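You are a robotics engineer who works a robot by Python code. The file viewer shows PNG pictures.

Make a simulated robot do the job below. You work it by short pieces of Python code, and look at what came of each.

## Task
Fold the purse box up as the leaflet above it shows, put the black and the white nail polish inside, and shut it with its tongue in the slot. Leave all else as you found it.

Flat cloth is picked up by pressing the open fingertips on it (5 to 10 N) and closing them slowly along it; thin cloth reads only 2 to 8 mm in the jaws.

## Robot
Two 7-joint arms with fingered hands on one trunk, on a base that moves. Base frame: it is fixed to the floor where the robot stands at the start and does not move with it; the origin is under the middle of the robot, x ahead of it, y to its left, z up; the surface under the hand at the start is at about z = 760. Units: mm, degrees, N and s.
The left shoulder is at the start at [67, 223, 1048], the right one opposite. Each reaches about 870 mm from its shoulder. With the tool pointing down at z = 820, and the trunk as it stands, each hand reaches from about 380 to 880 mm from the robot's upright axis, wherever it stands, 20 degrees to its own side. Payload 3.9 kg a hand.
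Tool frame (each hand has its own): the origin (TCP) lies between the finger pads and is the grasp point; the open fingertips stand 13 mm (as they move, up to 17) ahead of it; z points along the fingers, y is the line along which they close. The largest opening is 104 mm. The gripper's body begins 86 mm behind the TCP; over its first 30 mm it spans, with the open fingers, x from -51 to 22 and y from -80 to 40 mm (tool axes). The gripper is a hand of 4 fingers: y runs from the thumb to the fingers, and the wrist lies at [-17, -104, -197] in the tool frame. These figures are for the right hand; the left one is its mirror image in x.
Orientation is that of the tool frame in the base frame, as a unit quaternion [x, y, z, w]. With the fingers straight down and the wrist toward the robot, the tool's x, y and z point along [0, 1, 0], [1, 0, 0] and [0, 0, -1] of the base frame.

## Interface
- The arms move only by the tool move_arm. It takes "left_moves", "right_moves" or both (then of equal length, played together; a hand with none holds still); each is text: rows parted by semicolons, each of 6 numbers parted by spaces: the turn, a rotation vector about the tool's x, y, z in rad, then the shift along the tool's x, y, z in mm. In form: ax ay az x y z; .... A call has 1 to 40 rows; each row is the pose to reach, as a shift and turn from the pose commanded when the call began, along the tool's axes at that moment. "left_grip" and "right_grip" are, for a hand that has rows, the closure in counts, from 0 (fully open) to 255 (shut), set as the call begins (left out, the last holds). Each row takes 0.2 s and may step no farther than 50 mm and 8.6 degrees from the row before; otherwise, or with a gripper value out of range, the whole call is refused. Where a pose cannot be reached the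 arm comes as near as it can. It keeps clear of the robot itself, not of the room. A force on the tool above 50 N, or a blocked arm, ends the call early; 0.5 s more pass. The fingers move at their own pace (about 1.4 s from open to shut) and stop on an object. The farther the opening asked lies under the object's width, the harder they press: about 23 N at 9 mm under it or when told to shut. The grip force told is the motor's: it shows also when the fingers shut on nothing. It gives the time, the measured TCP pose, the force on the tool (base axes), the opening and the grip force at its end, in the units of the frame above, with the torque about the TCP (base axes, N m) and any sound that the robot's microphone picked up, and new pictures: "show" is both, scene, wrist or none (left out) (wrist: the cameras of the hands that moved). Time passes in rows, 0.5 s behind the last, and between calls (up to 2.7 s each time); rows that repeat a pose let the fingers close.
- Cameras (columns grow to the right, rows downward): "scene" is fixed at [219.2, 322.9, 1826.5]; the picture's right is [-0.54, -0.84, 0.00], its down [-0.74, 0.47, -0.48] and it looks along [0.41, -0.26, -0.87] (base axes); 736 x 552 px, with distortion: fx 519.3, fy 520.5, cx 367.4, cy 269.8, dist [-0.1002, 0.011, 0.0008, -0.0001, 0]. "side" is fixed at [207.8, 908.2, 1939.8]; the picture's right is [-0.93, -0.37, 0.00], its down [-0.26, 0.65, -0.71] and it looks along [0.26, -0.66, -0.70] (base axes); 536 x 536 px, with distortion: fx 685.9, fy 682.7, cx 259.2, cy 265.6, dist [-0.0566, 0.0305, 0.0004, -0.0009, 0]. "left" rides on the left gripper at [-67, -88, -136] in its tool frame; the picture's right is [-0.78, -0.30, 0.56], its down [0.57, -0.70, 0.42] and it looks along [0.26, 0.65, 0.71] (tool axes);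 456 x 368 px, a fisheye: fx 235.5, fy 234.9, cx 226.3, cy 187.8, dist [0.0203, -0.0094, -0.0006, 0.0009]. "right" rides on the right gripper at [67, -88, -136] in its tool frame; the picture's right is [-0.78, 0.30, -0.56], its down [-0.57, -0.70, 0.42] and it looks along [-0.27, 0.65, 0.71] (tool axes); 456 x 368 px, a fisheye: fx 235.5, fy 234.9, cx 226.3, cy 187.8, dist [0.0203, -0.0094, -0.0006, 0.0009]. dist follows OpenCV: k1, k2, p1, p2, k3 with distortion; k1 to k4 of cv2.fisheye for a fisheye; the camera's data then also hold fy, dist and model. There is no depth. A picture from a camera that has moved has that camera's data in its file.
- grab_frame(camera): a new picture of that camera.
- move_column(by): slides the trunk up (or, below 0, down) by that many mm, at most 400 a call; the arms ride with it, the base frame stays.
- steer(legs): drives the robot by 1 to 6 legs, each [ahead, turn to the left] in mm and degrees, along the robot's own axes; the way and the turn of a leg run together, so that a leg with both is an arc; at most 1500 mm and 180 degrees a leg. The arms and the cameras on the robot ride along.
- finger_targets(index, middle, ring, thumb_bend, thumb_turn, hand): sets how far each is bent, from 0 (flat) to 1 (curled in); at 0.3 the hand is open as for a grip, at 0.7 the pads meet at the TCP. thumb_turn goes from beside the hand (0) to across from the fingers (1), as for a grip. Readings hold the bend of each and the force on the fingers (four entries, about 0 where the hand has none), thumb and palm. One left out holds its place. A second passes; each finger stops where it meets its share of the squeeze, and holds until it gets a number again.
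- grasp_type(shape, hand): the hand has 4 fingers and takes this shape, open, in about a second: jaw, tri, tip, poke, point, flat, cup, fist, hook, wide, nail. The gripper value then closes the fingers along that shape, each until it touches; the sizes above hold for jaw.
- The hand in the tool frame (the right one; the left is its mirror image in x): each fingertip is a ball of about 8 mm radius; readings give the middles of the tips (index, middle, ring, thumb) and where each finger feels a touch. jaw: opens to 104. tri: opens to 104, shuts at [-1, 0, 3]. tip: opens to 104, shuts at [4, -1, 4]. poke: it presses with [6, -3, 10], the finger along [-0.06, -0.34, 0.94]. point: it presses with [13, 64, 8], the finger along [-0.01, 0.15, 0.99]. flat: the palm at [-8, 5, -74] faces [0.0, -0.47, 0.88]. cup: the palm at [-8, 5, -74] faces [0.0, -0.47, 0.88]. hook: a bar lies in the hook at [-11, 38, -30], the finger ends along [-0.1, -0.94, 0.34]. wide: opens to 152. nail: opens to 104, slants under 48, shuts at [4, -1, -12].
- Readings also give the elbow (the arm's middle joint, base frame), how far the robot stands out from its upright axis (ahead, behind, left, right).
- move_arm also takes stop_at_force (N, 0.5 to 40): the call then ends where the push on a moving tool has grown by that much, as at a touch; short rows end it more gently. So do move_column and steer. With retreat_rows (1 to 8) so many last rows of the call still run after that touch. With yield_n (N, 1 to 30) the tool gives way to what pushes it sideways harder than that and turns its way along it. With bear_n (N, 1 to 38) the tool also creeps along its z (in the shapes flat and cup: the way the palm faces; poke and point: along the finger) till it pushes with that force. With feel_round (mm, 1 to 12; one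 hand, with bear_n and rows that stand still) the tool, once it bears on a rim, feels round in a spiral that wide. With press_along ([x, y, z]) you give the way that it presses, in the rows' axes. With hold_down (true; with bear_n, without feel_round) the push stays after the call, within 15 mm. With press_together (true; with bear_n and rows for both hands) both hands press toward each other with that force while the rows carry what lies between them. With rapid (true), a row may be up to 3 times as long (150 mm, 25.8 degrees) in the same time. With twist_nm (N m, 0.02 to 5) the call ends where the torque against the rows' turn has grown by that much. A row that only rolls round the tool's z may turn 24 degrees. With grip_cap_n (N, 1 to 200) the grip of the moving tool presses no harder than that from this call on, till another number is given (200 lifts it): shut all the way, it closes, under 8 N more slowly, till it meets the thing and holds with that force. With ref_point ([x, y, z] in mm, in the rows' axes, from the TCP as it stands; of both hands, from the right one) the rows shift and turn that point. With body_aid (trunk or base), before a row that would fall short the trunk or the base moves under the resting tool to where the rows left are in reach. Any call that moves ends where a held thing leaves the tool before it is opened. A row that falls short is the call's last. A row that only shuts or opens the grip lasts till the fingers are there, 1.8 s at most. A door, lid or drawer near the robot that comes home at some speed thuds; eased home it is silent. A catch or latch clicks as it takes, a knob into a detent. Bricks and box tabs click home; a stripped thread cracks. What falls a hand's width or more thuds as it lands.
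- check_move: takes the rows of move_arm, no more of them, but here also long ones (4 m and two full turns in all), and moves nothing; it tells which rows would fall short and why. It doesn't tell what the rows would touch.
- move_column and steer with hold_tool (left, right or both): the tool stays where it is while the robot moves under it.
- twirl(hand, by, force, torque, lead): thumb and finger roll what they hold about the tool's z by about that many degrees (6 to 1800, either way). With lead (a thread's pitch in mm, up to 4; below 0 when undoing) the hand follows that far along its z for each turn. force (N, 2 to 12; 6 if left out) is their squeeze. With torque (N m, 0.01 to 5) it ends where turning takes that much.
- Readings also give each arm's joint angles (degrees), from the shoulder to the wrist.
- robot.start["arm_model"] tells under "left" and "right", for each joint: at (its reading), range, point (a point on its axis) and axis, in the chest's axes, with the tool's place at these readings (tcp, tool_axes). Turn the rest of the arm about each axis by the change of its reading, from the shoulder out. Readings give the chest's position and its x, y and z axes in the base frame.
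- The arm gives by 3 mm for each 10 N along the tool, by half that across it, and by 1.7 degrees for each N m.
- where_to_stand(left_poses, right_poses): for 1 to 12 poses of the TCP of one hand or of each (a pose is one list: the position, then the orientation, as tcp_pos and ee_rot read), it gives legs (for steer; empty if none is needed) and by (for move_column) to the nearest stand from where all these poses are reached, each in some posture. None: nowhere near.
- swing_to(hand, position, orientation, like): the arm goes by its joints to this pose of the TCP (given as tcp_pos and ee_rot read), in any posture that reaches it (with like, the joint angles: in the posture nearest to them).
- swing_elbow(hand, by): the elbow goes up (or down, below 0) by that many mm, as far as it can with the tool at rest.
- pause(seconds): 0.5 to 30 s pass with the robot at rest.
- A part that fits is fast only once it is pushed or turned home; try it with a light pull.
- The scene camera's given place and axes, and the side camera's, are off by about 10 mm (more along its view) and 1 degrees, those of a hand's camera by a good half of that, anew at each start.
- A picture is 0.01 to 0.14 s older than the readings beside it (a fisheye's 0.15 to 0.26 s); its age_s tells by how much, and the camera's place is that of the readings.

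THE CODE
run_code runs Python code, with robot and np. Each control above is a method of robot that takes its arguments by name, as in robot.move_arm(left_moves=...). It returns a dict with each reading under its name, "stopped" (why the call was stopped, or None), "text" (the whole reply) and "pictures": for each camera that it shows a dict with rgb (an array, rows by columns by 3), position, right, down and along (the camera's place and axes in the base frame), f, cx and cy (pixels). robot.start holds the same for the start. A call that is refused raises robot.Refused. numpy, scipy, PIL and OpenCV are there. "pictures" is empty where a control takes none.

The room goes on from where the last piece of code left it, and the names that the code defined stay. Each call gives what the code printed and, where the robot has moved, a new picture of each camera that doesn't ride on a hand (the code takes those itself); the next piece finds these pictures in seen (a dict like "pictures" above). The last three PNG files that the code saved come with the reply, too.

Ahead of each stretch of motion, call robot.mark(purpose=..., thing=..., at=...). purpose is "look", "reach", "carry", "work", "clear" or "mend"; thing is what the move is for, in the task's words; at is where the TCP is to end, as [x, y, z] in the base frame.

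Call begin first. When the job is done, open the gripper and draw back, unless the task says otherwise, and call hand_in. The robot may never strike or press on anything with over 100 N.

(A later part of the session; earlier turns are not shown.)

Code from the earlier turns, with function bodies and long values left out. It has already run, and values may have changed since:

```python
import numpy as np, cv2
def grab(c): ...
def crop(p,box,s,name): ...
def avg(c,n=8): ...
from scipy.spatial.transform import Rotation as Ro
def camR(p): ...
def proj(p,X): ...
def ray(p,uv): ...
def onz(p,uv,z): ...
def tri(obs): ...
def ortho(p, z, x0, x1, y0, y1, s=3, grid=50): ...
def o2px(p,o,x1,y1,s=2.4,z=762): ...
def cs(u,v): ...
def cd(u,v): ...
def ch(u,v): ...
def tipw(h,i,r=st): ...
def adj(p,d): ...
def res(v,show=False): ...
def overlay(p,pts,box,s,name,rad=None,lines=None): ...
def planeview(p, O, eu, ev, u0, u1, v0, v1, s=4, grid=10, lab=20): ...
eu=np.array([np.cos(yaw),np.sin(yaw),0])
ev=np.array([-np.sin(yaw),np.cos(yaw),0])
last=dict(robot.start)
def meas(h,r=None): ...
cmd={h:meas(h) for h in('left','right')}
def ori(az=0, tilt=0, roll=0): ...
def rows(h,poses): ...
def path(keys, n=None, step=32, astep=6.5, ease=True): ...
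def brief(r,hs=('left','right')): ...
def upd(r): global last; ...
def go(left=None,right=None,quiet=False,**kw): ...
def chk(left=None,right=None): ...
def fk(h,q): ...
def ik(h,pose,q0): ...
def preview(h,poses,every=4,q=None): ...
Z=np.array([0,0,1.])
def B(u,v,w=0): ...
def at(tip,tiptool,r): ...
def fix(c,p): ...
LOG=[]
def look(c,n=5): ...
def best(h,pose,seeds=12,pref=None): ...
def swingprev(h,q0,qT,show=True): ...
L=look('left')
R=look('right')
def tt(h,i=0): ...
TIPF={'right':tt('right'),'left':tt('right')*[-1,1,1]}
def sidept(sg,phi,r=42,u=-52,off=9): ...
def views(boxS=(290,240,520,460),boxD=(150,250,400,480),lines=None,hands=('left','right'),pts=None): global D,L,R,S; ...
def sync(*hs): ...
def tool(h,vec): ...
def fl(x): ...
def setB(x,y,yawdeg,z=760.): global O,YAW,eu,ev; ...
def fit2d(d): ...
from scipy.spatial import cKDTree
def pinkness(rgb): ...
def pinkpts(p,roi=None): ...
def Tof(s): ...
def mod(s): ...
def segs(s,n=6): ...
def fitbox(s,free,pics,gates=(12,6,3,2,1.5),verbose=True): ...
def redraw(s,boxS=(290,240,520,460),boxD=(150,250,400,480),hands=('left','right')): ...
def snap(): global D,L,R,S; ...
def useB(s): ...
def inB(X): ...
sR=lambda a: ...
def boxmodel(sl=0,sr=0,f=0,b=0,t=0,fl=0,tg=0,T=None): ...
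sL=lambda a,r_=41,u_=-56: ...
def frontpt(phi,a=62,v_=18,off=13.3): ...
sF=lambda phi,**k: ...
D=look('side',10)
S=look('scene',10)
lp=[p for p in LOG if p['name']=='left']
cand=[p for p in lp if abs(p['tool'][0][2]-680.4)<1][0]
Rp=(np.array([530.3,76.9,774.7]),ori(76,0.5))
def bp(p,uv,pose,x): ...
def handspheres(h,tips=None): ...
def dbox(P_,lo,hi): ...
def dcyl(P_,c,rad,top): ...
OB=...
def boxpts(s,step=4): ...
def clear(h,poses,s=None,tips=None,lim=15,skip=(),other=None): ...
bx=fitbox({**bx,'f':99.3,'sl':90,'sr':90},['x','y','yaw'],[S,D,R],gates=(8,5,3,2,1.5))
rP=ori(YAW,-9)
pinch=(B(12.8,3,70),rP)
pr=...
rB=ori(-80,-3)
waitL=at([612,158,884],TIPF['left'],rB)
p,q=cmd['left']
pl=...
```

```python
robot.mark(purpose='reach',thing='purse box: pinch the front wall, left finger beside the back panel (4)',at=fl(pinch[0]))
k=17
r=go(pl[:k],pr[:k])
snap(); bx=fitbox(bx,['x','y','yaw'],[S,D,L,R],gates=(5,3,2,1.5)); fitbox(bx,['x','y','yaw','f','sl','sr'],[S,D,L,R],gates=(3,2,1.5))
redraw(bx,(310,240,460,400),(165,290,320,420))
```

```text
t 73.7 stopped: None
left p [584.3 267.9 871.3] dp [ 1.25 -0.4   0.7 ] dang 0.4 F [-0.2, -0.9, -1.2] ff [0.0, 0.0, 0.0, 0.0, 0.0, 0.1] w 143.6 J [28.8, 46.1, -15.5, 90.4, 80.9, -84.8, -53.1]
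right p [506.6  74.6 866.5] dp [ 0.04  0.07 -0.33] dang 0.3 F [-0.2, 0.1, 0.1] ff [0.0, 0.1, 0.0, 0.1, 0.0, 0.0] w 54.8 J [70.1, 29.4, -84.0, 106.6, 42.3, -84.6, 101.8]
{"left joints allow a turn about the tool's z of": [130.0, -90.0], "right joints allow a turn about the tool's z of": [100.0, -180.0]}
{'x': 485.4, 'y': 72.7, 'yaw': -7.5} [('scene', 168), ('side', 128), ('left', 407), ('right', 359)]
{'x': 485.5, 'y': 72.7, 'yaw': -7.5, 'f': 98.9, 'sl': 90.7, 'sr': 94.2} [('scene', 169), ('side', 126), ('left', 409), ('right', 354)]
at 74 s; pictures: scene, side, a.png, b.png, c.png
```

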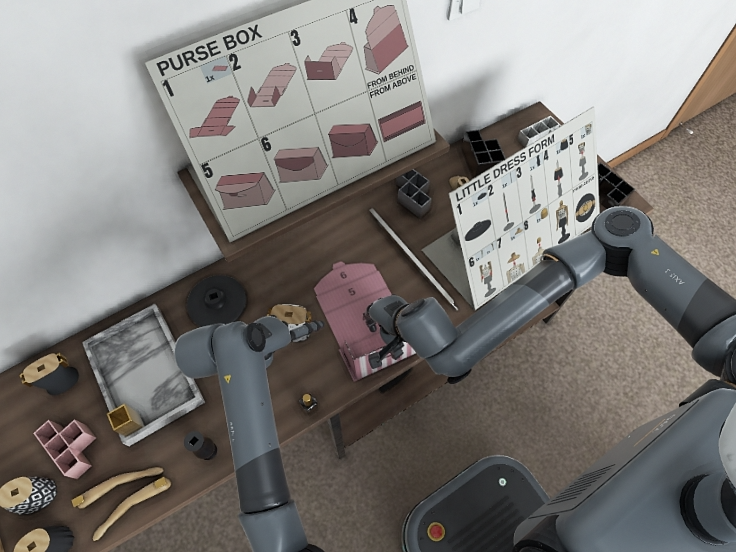

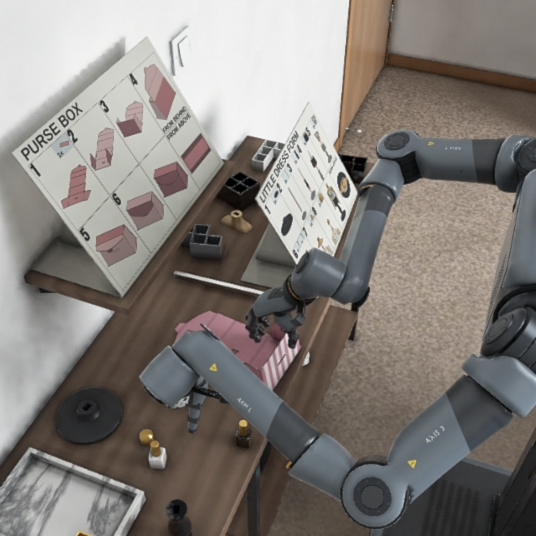

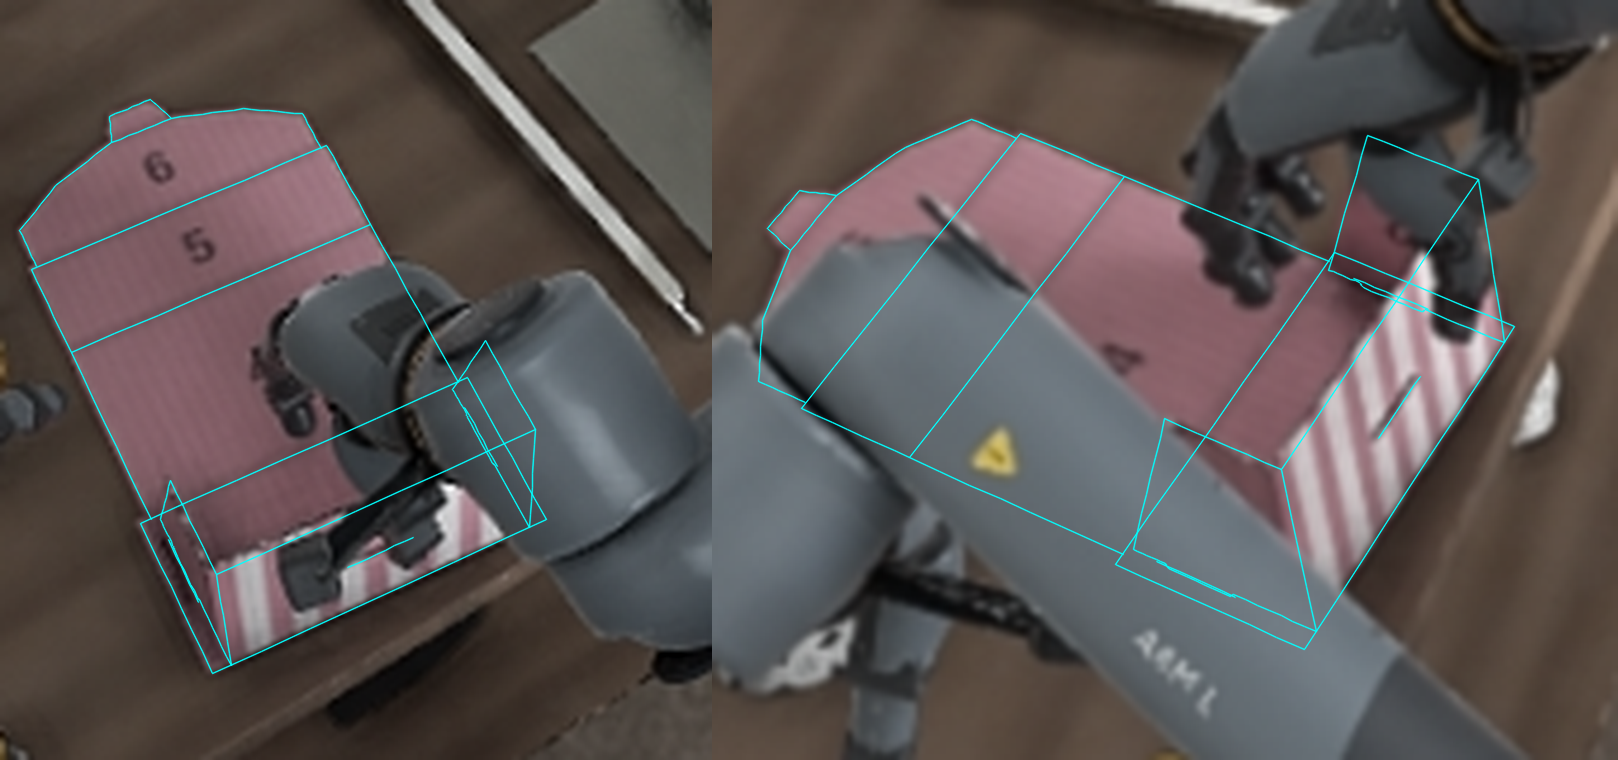

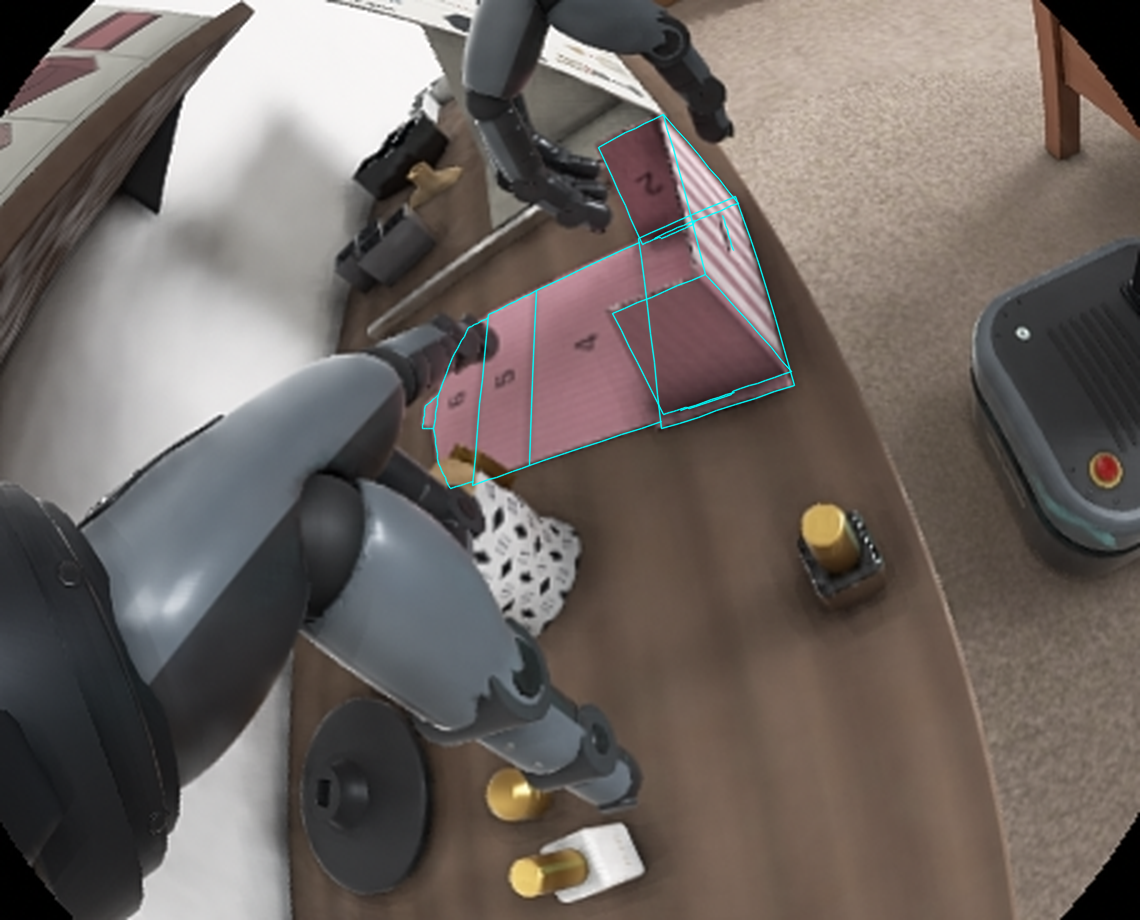

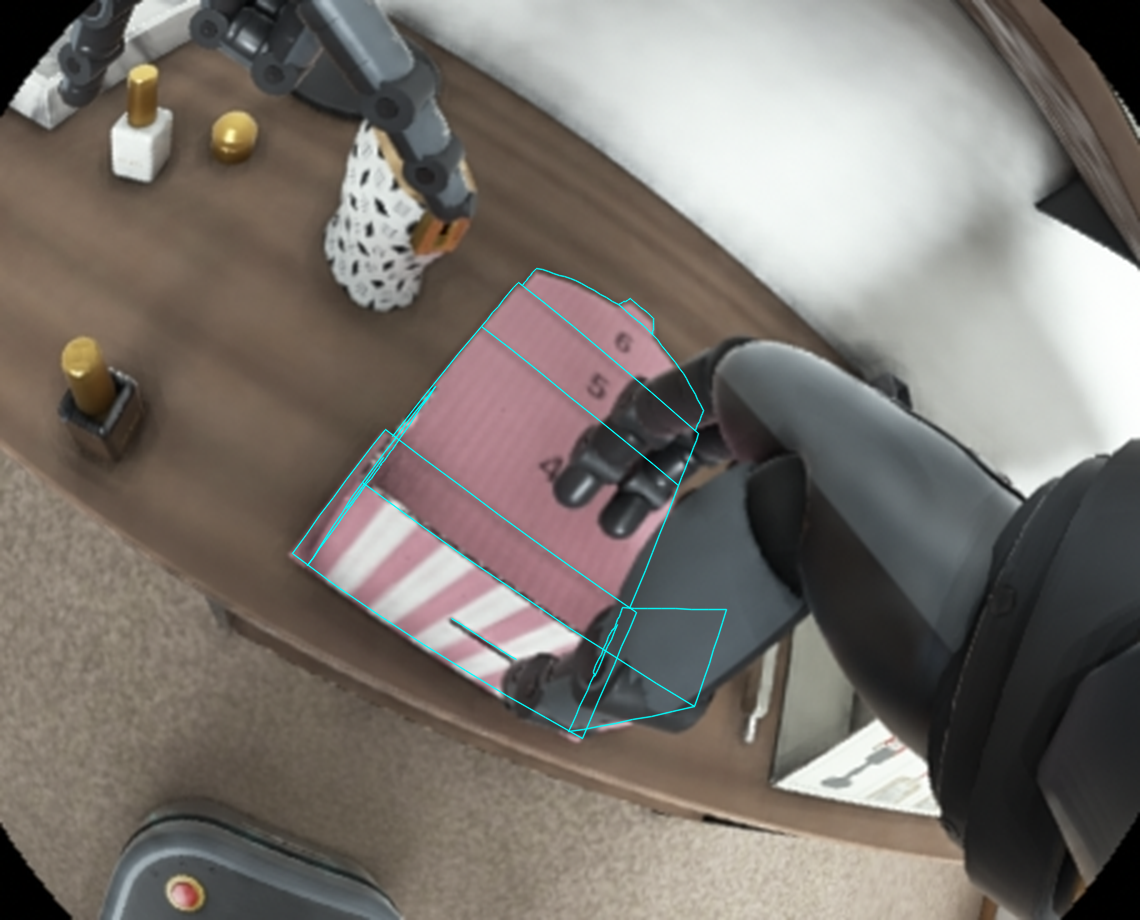

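```python
bx.update(x=487.3,y=73.5,yaw=-7.7); useB(bx)
rP=ori(YAW,-9); pinch=(B(12.8,3,70),rP)
r=go(path([cmd['left'],waitL],n=4),path([cmd['right'],pinch],n=4),quiet=True)
r=go(right=[pinch],right_grip=255,grip_cap_n=14); print(r['right_fingertips'],r['right_gripper_force'])
snap(); t_=fitbox(bx,['x','y','yaw'],[S,D,L,R],gates=(5,3,2,1.5)); redraw(t_,(310,240,460,400),(165,290,320,420))
```

```text
t 77.7 stopped: None
right p [501.5  74.9 831.1] dp [1.11 0.14 0.1 ] dang 0.1 F [-0.8, -0.7, 0.3] ff [3.9, 3.3, 0.7, 0.0, 7.7, 0.0] w 0.2 J [67.7, 27.1, -87.1, 103.5, 39.7, -83.1, 105.1]
{'left_mean force': [-0.14, 0.16, 0.04], 'right_mean force': [0.06, 0.14, -0.04], 'right_touch': [[7.7, 1.1, 3.8], [-9.6, -1.7, 3.6], [-28.5, -5.3, 0.9], [-1.1, -3.4, 1.7]], "right joints allow a turn about the tool's z of": [100.0, -70.0]}
[[6.8, 6.2, 3.0], [-11.4, 4.1, 3.4], [-29.8, 2.2, 0.1], [-0.4, -9.2, 2.0]] 14.0
{'x': 486.3, 'y': 71.5, 'yaw': -13.4} [('scene', 181), ('side', 119), ('left', 371), ('right', 355)]
at 78 s; pictures: scene, side, a.png, b.png, c.png
```

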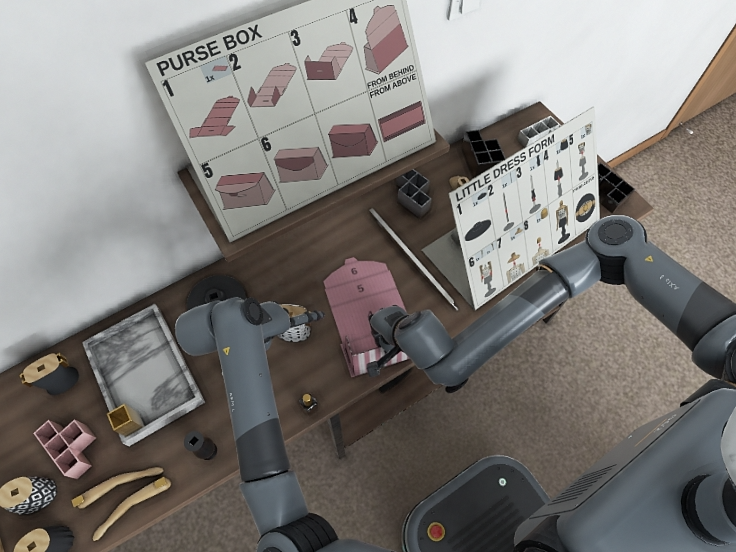

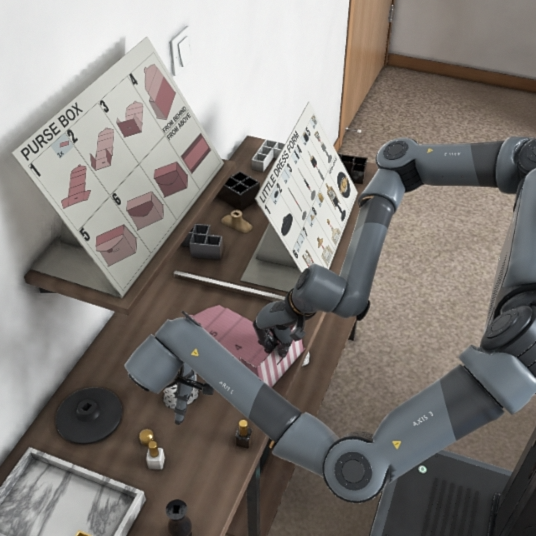

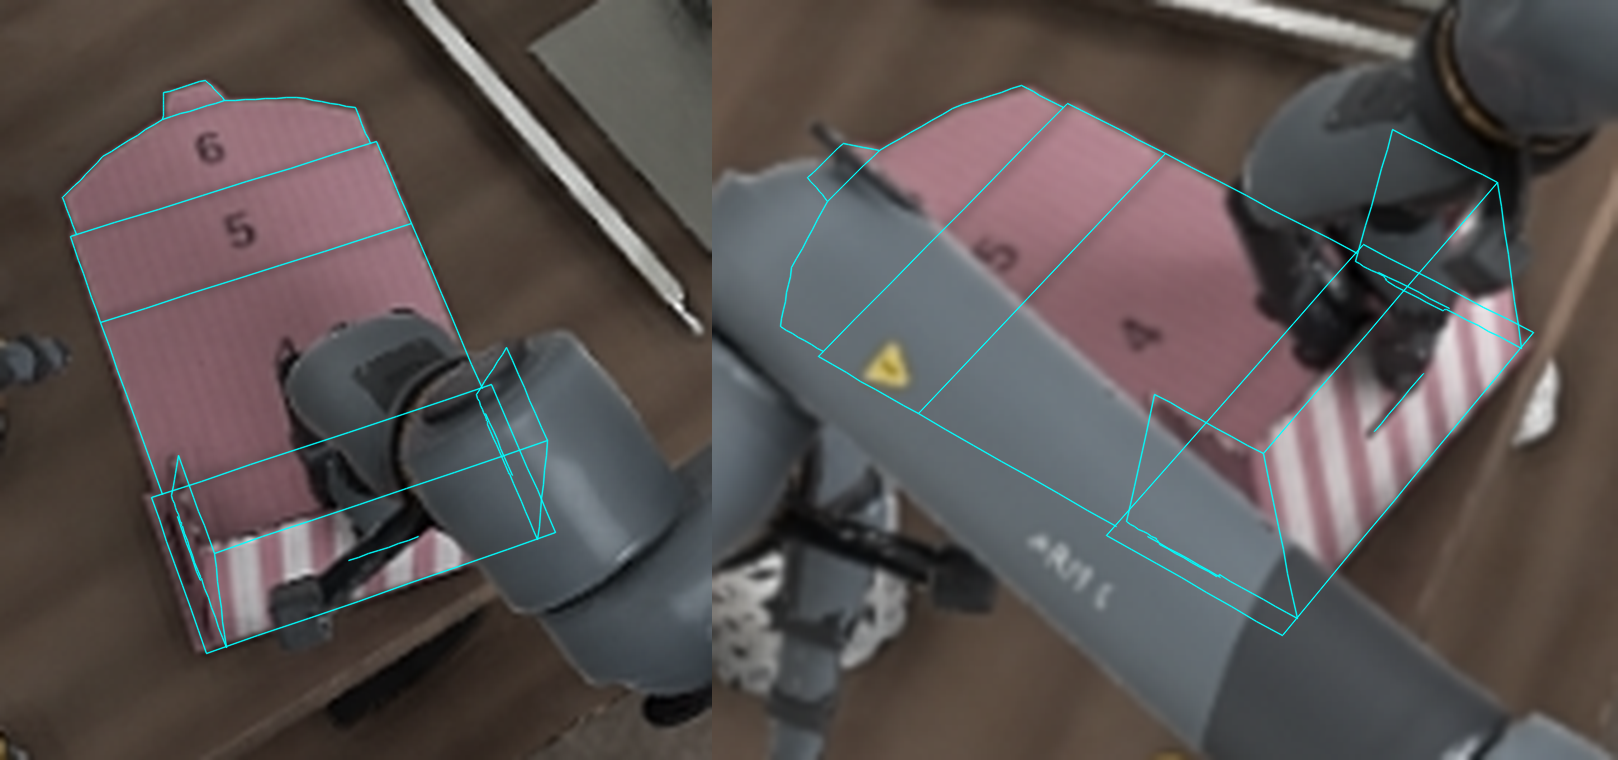

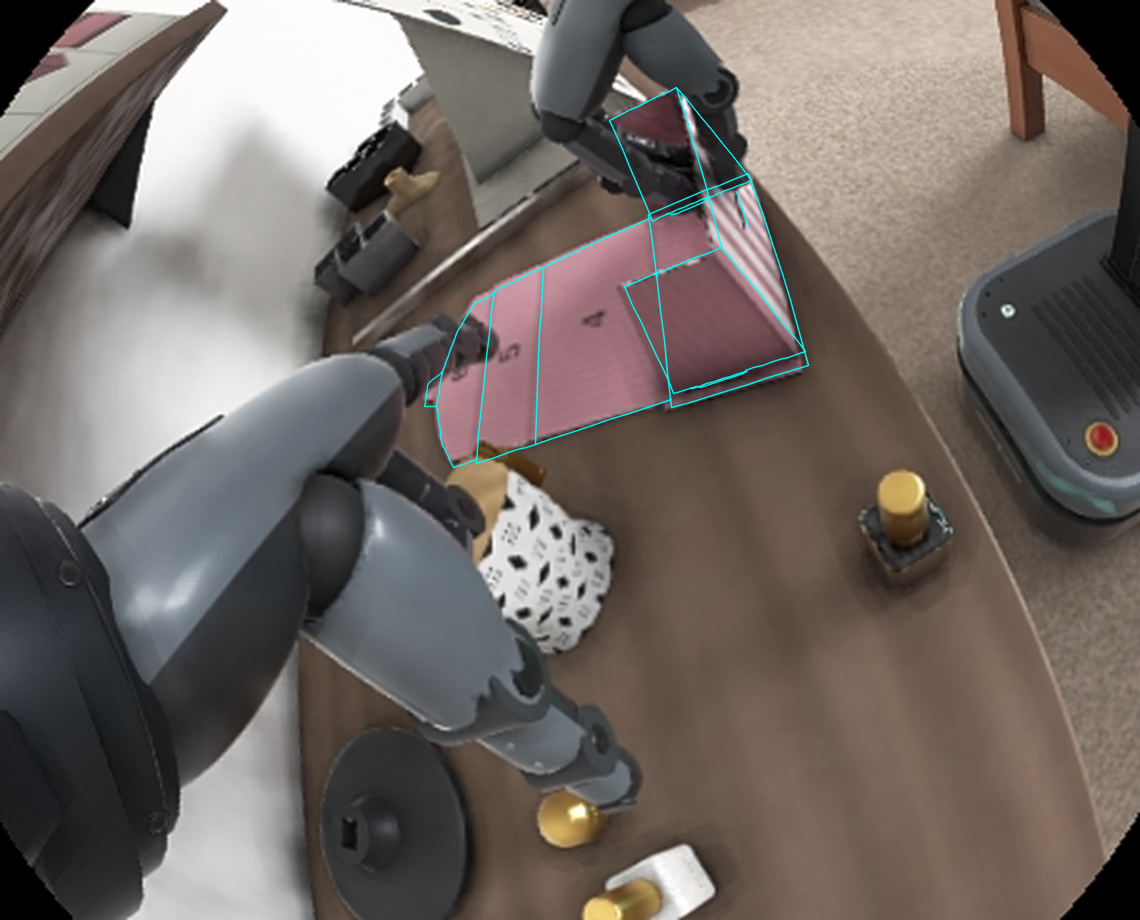

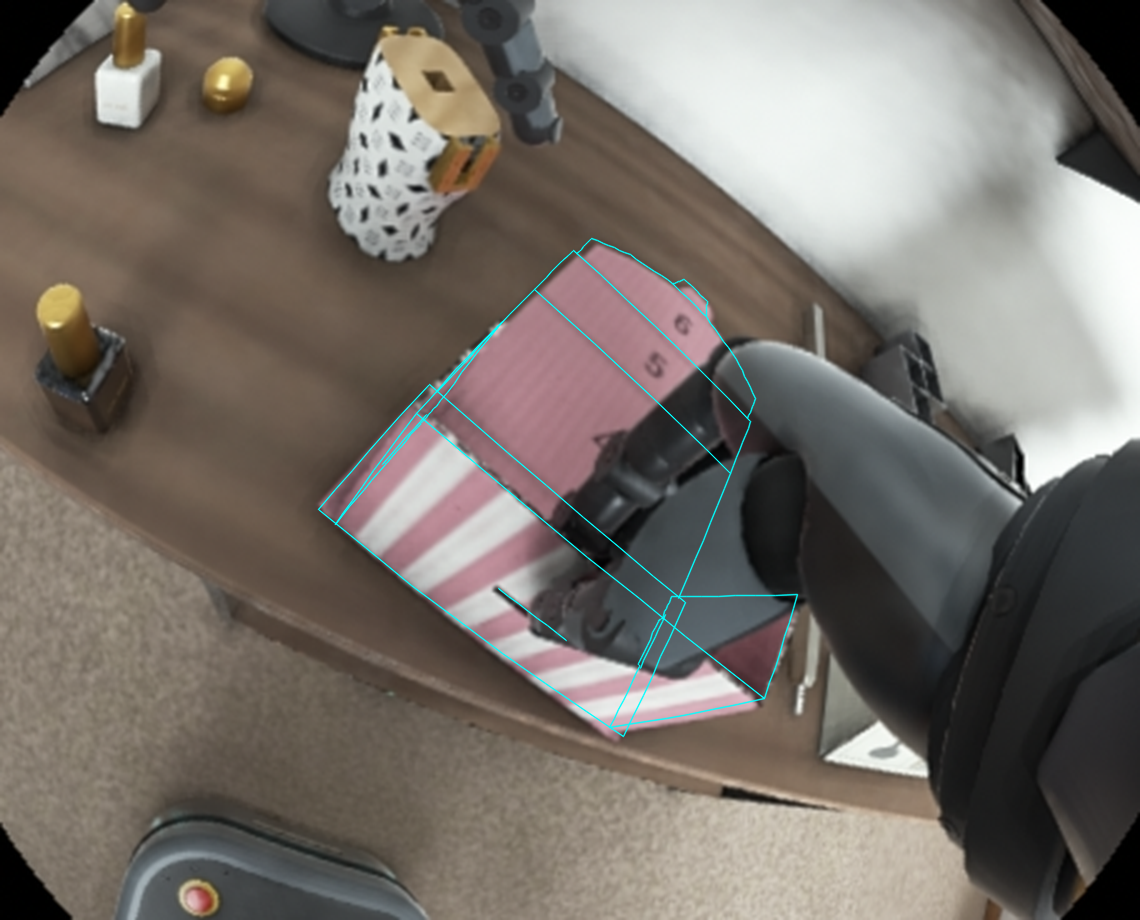

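```python
def bpose(s): return np.array([s['x'],s['y'],s['z']]),Ro.from_euler('z',s['yaw'],degrees=True)*Ro.from_euler('y',-s.get('pitch',0),degrees=True)*Ro.from_euler('x',s.get('roll',0),degrees=True)
bx={**t_,'x':486.8,'y':72.3,'z':761,'pitch':0}
o,q=bpose(bx); HB=(q.inv().apply(cmd['right'][0]-o),q.inv()*cmd['right'][1])
def holdpose(s): o,q=bpose(s); return (o+q.apply(HB[0]),q*HB[1])
def lerp(a,b,t): return {k:a.get(k,0)+(b[k]-a.get(k,0))*t for k in b}
tipped={**bx,'x':491,'y':50,'yaw':-4,'pitch':46,'z':764}
ss=[lerp(bx,tipped,t) for t in (0.04,0.12,0.23,0.35,0.48,0.61,0.73,0.84,0.93,0.98,1)]
for s_ in ss[:5]: s_['z']=max(s_['z'],762.5)
pr=[holdpose(s_) for s_ in ss]
chk(right=pr); preview('right',pr); clear('left',[cmd['left']]*len(ss),ss,lim=40)
robot.mark(purpose='work',thing='purse box: tip it so the back panel (4) rises off the table',at=fl(pr[-1][0]))
r=go(right=pr)
snap(); bx=fitbox({**tipped,'pitch':42,'b':-3},['x','y','z','yaw','pitch','b','t'],[S,D,L,R],gates=(10,6,4,3,2,1.5)); redraw(bx,(310,240,460,420),(165,250,335,420))
```

```text
every row is in reach
right fingertips at the last pose, as now bent (base frame): [[458.0, 65.0, 822.0], [457.0, 47.0, 822.0], [453.0, 29.0, 824.0], [445.0, 58.0, 815.0]]
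0 [ 68.  27. -88. 105.  38. -84. 106.] err 0.0 elb [ 358. -272. 1103.] wr [ 418.   69. 1041.]
4 [  68.   26. -101.  111.   15.  -92.  117.] err 0.0 elb [ 356. -267. 1096.] wr [ 329.   68. 1001.]
8 [  67.   21. -115.  108.   -7. -103.  126.] err 0.0 elb [ 352. -247. 1079.] wr [257.  52. 930.]
10 [  67.   20. -118.  107.   -9. -105.  127.] err 0.0 elb [ 350. -243. 1075.] wr [248.  48. 917.]
left clear: [(27.3, 'back', 'f0', 10), (27.4, 'top', 'f0', 10), (31.2, 'white', 'thumb', 10), (36.4, 'torso', 'f0', 10)]
t 80.2 stopped: None
right p [448.8  58.3 821.9] dp [-1.12 -0.13  0.18] dang 0.4 F [-0.1, 0.1, 0.3] ff [6.6, 4.6, 1.3, 0.1, 12.4, 0.0] w 0.0 J [66.8, 19.4, -117.2, 107.2, -9.4, -105.5, 127.1]
{'right_touch': [[8.9, 1.7, 3.1], [-10.1, -2.5, 2.5], [-27.4, -5.0, -1.4], [-1.3, -1.9, 3.5]], "right joints allow a turn about the tool's z of": [60.0, -180.0]}
{'x': 481.2, 'y': 48.5, 'z': 759.1, 'yaw': -11.1, 'pitch': 37.2, 'b': 0.6, 't': 0.3} [('scene', 193), ('side', 216), ('left', 377), ('right', 241)]
at 80 s; pictures: scene, side, a.png, b.png, c.png
```

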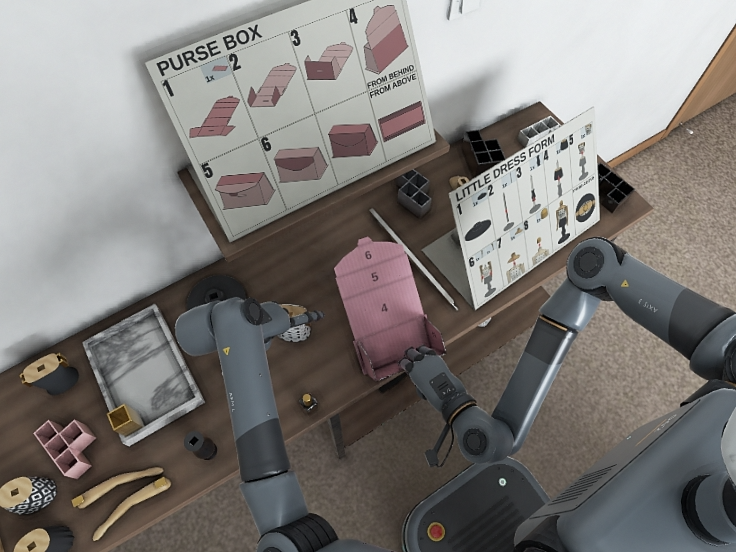

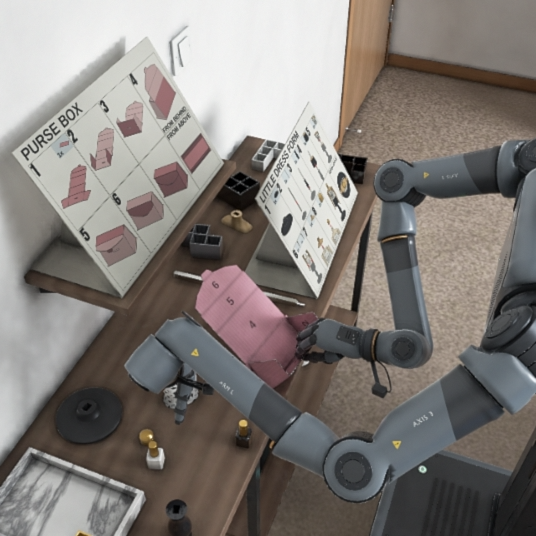

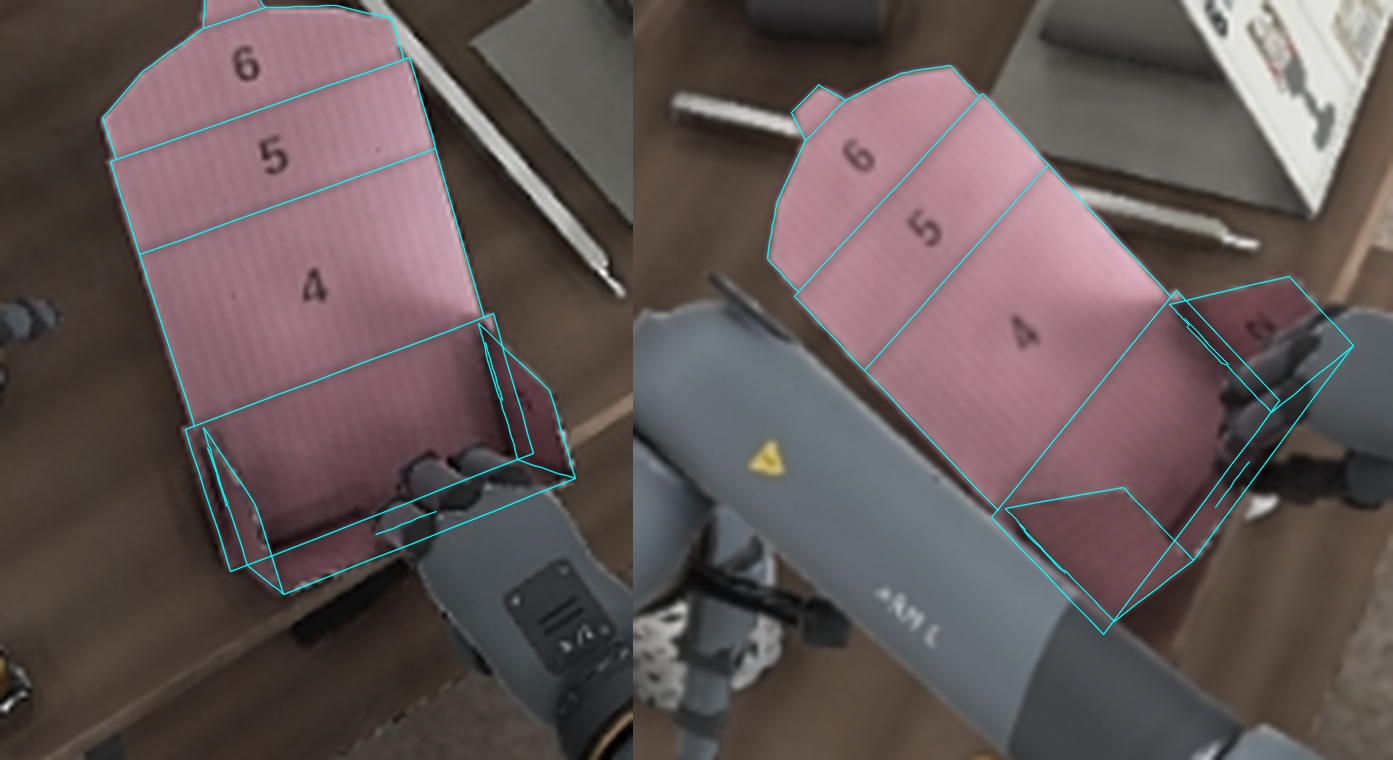

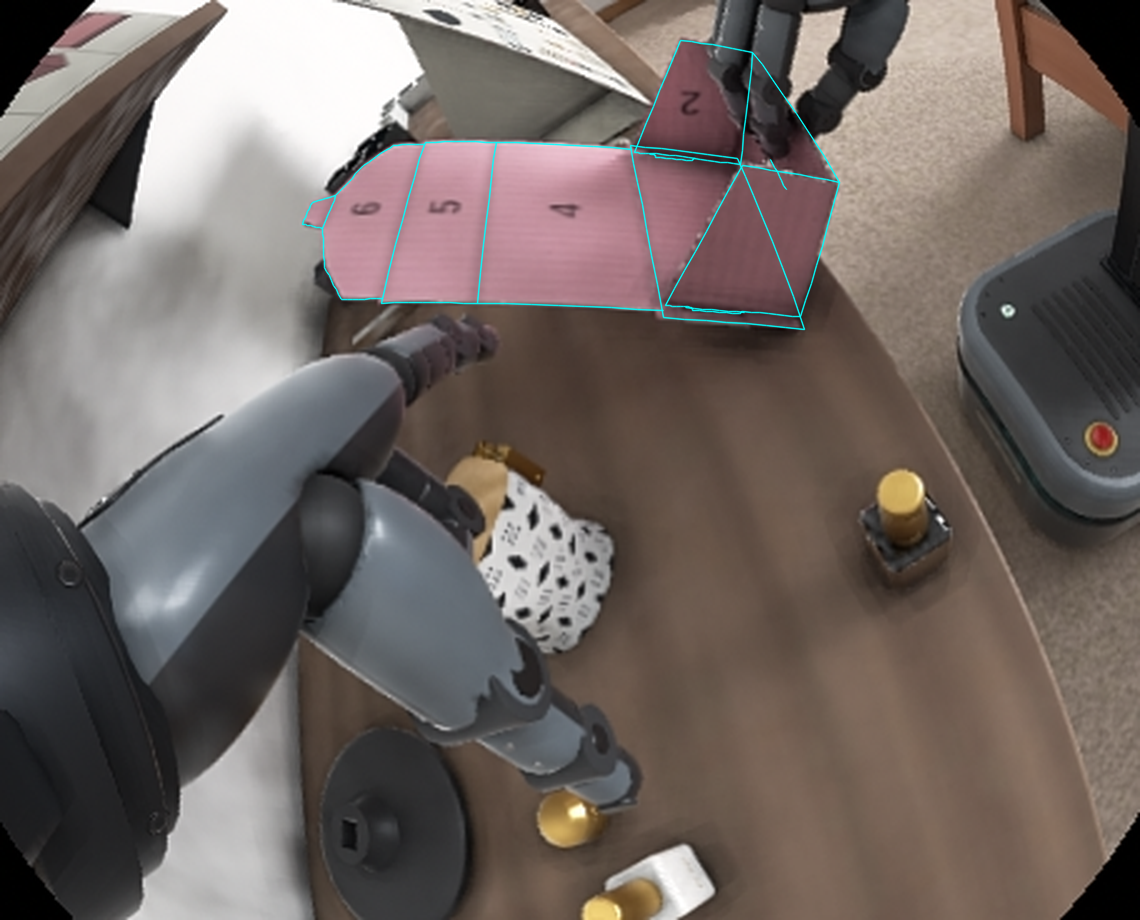

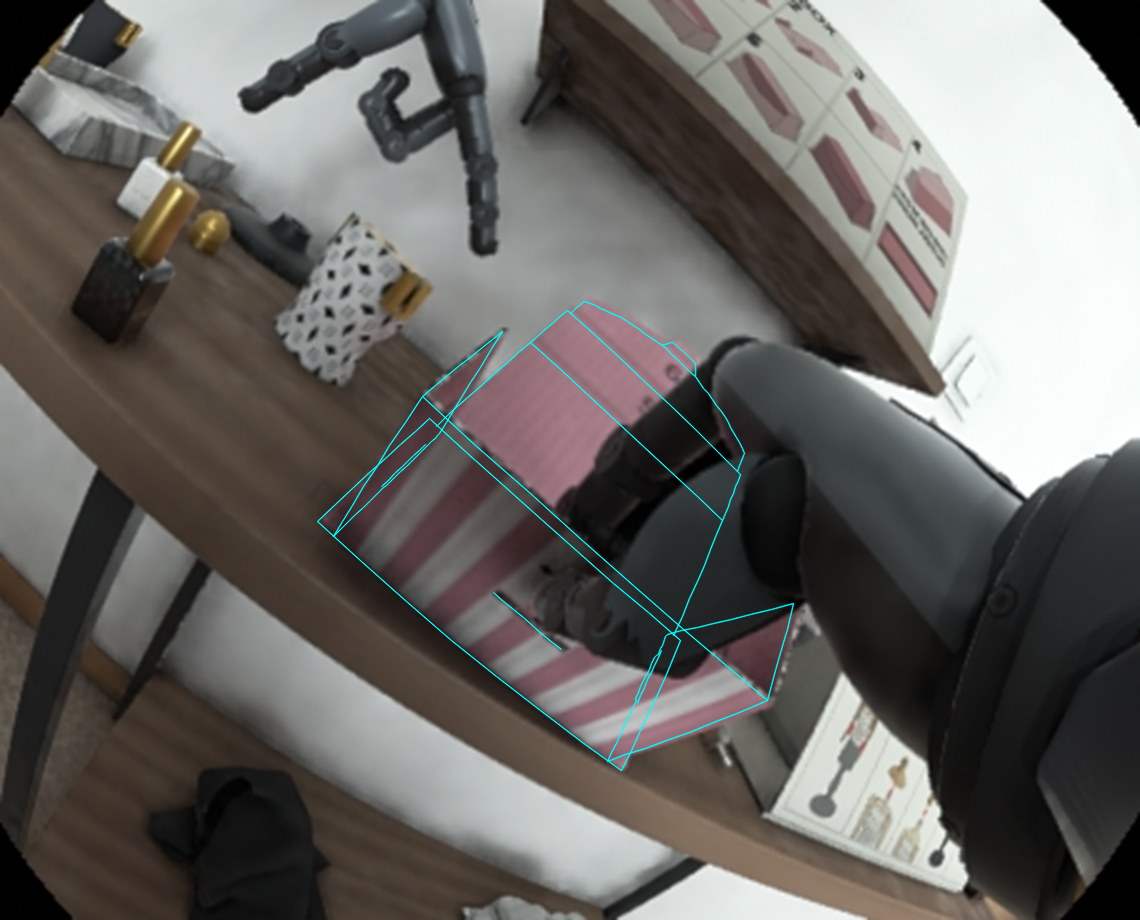

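```python
def backpt(s,psi,r_,off,v_):
    # ball centre behind the back panel; psi = panel's angle from the horizontal
    Hh=Tof(s)(77,v_,0); a=np.radians(s['yaw']); e=np.array([np.cos(a),np.sin(a),0]); c,sn=np.cos(np.radians(psi)),np.sin(np.radians(psi))
    return Hh+e*(r_*c+off*sn)+Z*(r_*sn-off*c)
for az,tl,r_,off in((-78,-5,110,27),(-72,-5,110,27),(-75,-10,105,30),(-70,0,115,26),(-80,0,115,26)):
    ps=at(backpt(bx,37.8,r_,off,58),TIPF['left'],ori(az,tl)); print(az,tl,r_,np.round(backpt(bx,37.8,r_,off,58)),np.round(ps[0]+ps[1].apply([17,-104,-197]))); clear('left',[ps],bx,lim=30)
```

```text
-78 -5 110 [654.  74. 852.] [ 649.  261. 1040.]
left clear: [(-3.7, 'top', 'f0', 0), (-0.1, 'shelf', 'wrist', 0), (3.9, 'torso', 'thumb', 0), (11.2, 'flap', 'f0', 0), (16.2, 'back', 'f0', 0), (17.5, 'torso', 'f1', 0), (20.5, 'torso', 'f2', 0)]
-72 -5 110 [654.  74. 852.] [ 630.  259. 1040.]
left clear: [(-4.8, 'top', 'f0', 0), (12.8, 'flap', 'f0', 0), (14.2, 'back', 'f0', 0), (14.2, 'torso', 'thumb', 0), (15.7, 'torso', 'f1', 0), (15.9, 'torso', 'f2', 0), (19.1, 'shelf', 'wrist', 0)]
-75 -10 105 [652.  74. 846.] [ 642.  244. 1050.]
left clear: [(-5.3, 'top', 'f0', 0), (6.1, 'shelf', 'wrist', 0), (12.7, 'back', 'f0', 0), (12.8, 'torso', 'thumb', 0), (13.5, 'flap', 'f0', 0), (17.0, 'torso', 'f1', 0), (18.6, 'torso', 'f2', 0), (28.3, 'top', 'palm', 0), (29.3, 'top', 'f1', 0)]
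-70 0 115 [657.  73. 856.] [ 621.  272. 1027.]
left clear: [(-5.2, 'top', 'f0', 0), (11.0, 'flap', 'f0', 0), (12.4, 'torso', 'thumb', 0), (13.1, 'torso', 'f2', 0), (13.8, 'torso', 'f1', 0), (16.6, 'back', 'f0', 0)]
-80 0 115 [657.  73. 856.] [ 656.  276. 1027.]
left clear: [(-5.4, 'torso', 'thumb', 0), (-2.6, 'top', 'f0', 0), (-2.1, 'shelf', 'wrist', 0), (9.3, 'flap', 'f0', 0), (16.5, 'torso', 'f1', 0), (20.2, 'back', 'f0', 0), (22.1, 'torso', 'f2', 0)]
at 80 s; pictures: none, as the robot has not moved
```

```python
tip2={**tipped,'pitch':58,'z':765,'yaw':-2}
pr=[holdpose(lerp(tipped,tip2,t)) for t in (0.15,0.45,0.75,0.93,1)]
est={**bx,'pitch':50,'yaw':-9,'x':483}
rB=ori(-76,-3)
under=at(backpt(est,50.5,112,32,56),TIPF['left'],rB)
pl=path([cmd['left'],at(backpt(est,50.5,112,32,100),TIPF['left'],rB)],n=5)
pl+=path([pl[-1],under],n=4)
print(backpt(est,50.5,112,32,56)); chk(pl,pr); preview('right',pr)
ss=[lerp(bx,est,t) for t in (0.15,0.45,0.75,0.93,1)]
clear('left',pl,ss,lim=30)
```

```text
[635.4   81.1  884.14]
every row is in reach
left fingertips at the last pose, as now bent (base frame): [[635.0, 79.0, 883.0], [639.0, 184.0, 920.0], [656.0, 192.0, 926.0], [617.0, 237.0, 866.0]]
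right fingertips at the last pose, as now bent (base frame): [[447.0, 65.0, 815.0], [445.0, 46.0, 813.0], [441.0, 29.0, 816.0], [436.0, 57.0, 805.0]]
0 [  67.   19. -119.  106.  -11. -106.  128.] err 0.0 elb [ 349. -240. 1072.] wr [244.  48. 910.]
4 [  65.   14. -125.  100.  -18. -112.  131.] err 0.0 elb [ 341. -222. 1056.] wr [222.  41. 865.]
left clear: [(-0.1, 'top', 'f0', 8), (7.1, 'flap', 'f0', 8), (23.9, 'back', 'f0', 8), (24.9, 'shelf', 'wrist', 7), (25.8, 'top', 'palm', 8), (28.6, 'flap', 'palm', 8)]
at 80 s; pictures: scene, side
```

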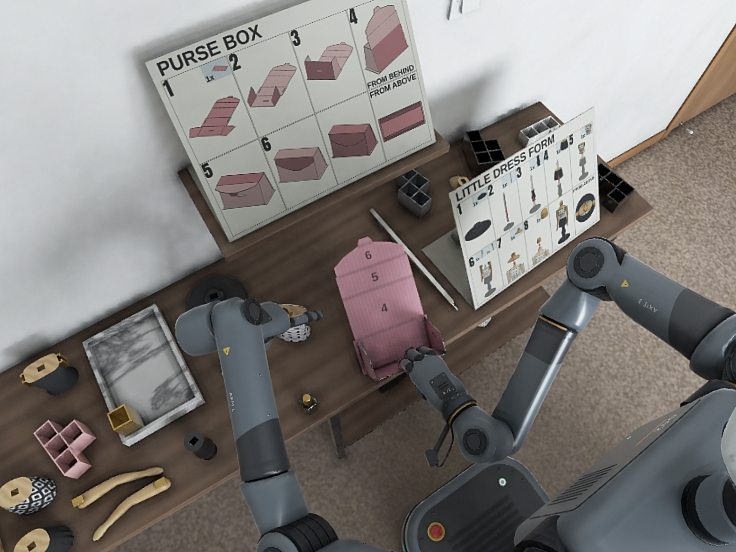

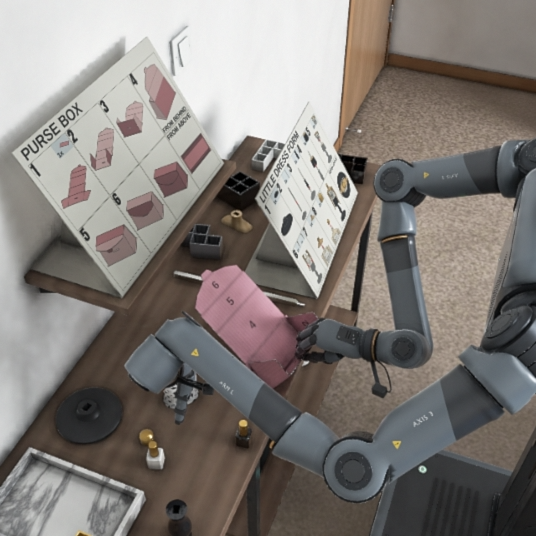

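```python
pl=path([cmd['left'],at(backpt(est,50.5,97,34,98),TIPF['left'],rB)],n=5)
clear('left',pl,ss,lim=25)
r=go(pl,pr,right_grip=255,grip_cap_n=22)
snap(); bx=fitbox(est,['x','y','z','yaw','pitch','b','t','roll'],[S,D,L,R],gates=(10,6,4,3,2,1.5)) if 'roll' in est else fitbox({**est,'roll':0},['x','y','z','yaw','pitch','b','t','roll'],[S,D,L,R],gates=(10,6,4,3,2,1.5)); redraw(bx,(310,240,460,420),(165,250,335,420))
```

```text
left clear: [(24.4, 'top', 'f0', 2), (24.7, 'back', 'f0', 2)]
t 81.6 stopped: None
left p [627.5 220.8 851.4] dp [ 0.16 -1.12  0.47] dang 0.6 F [0.1, 0.5, -0.2] ff [0.0, 0.0, 0.0, 0.1, 0.0, 0.0] w 143.6 J [38.2, 38.4, -22.8, 78.5, 75.9, -81.7, -54.1]
right p [441.4  56.3 814. ] dp [ 2.84 -1.08  1.18] dang 0.3 F [0.2, -0.4, 0.7] ff [10.7, 6.6, 2.4, 0.0, 19.5, 0.0] w 0.0 J [62.3, 15.5, -122.5, 99.3, -21.3, -111.1, 128.2]
{'right_touch': [[7.9, 1.7, 3.6], [-10.2, -1.6, 3.3], [-27.9, -5.2, 0.3], [-1.0, -2.1, 2.1]], "left joints allow a turn about the tool's z of": [50.0, -210.0], "right joints allow a turn about the tool's z of": [70.0, -130.0]}
{'x': 484.4, 'y': 47.6, 'z': 760.0, 'yaw': -10.2, 'pitch': 50.7, 'b': 2.3, 't': -1.2, 'roll': 2.2} [('scene', 220), ('side', 205), ('left', 499), ('right', 245)]
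at 82 s; pictures: scene, side, a.png, b.png, c.png
```

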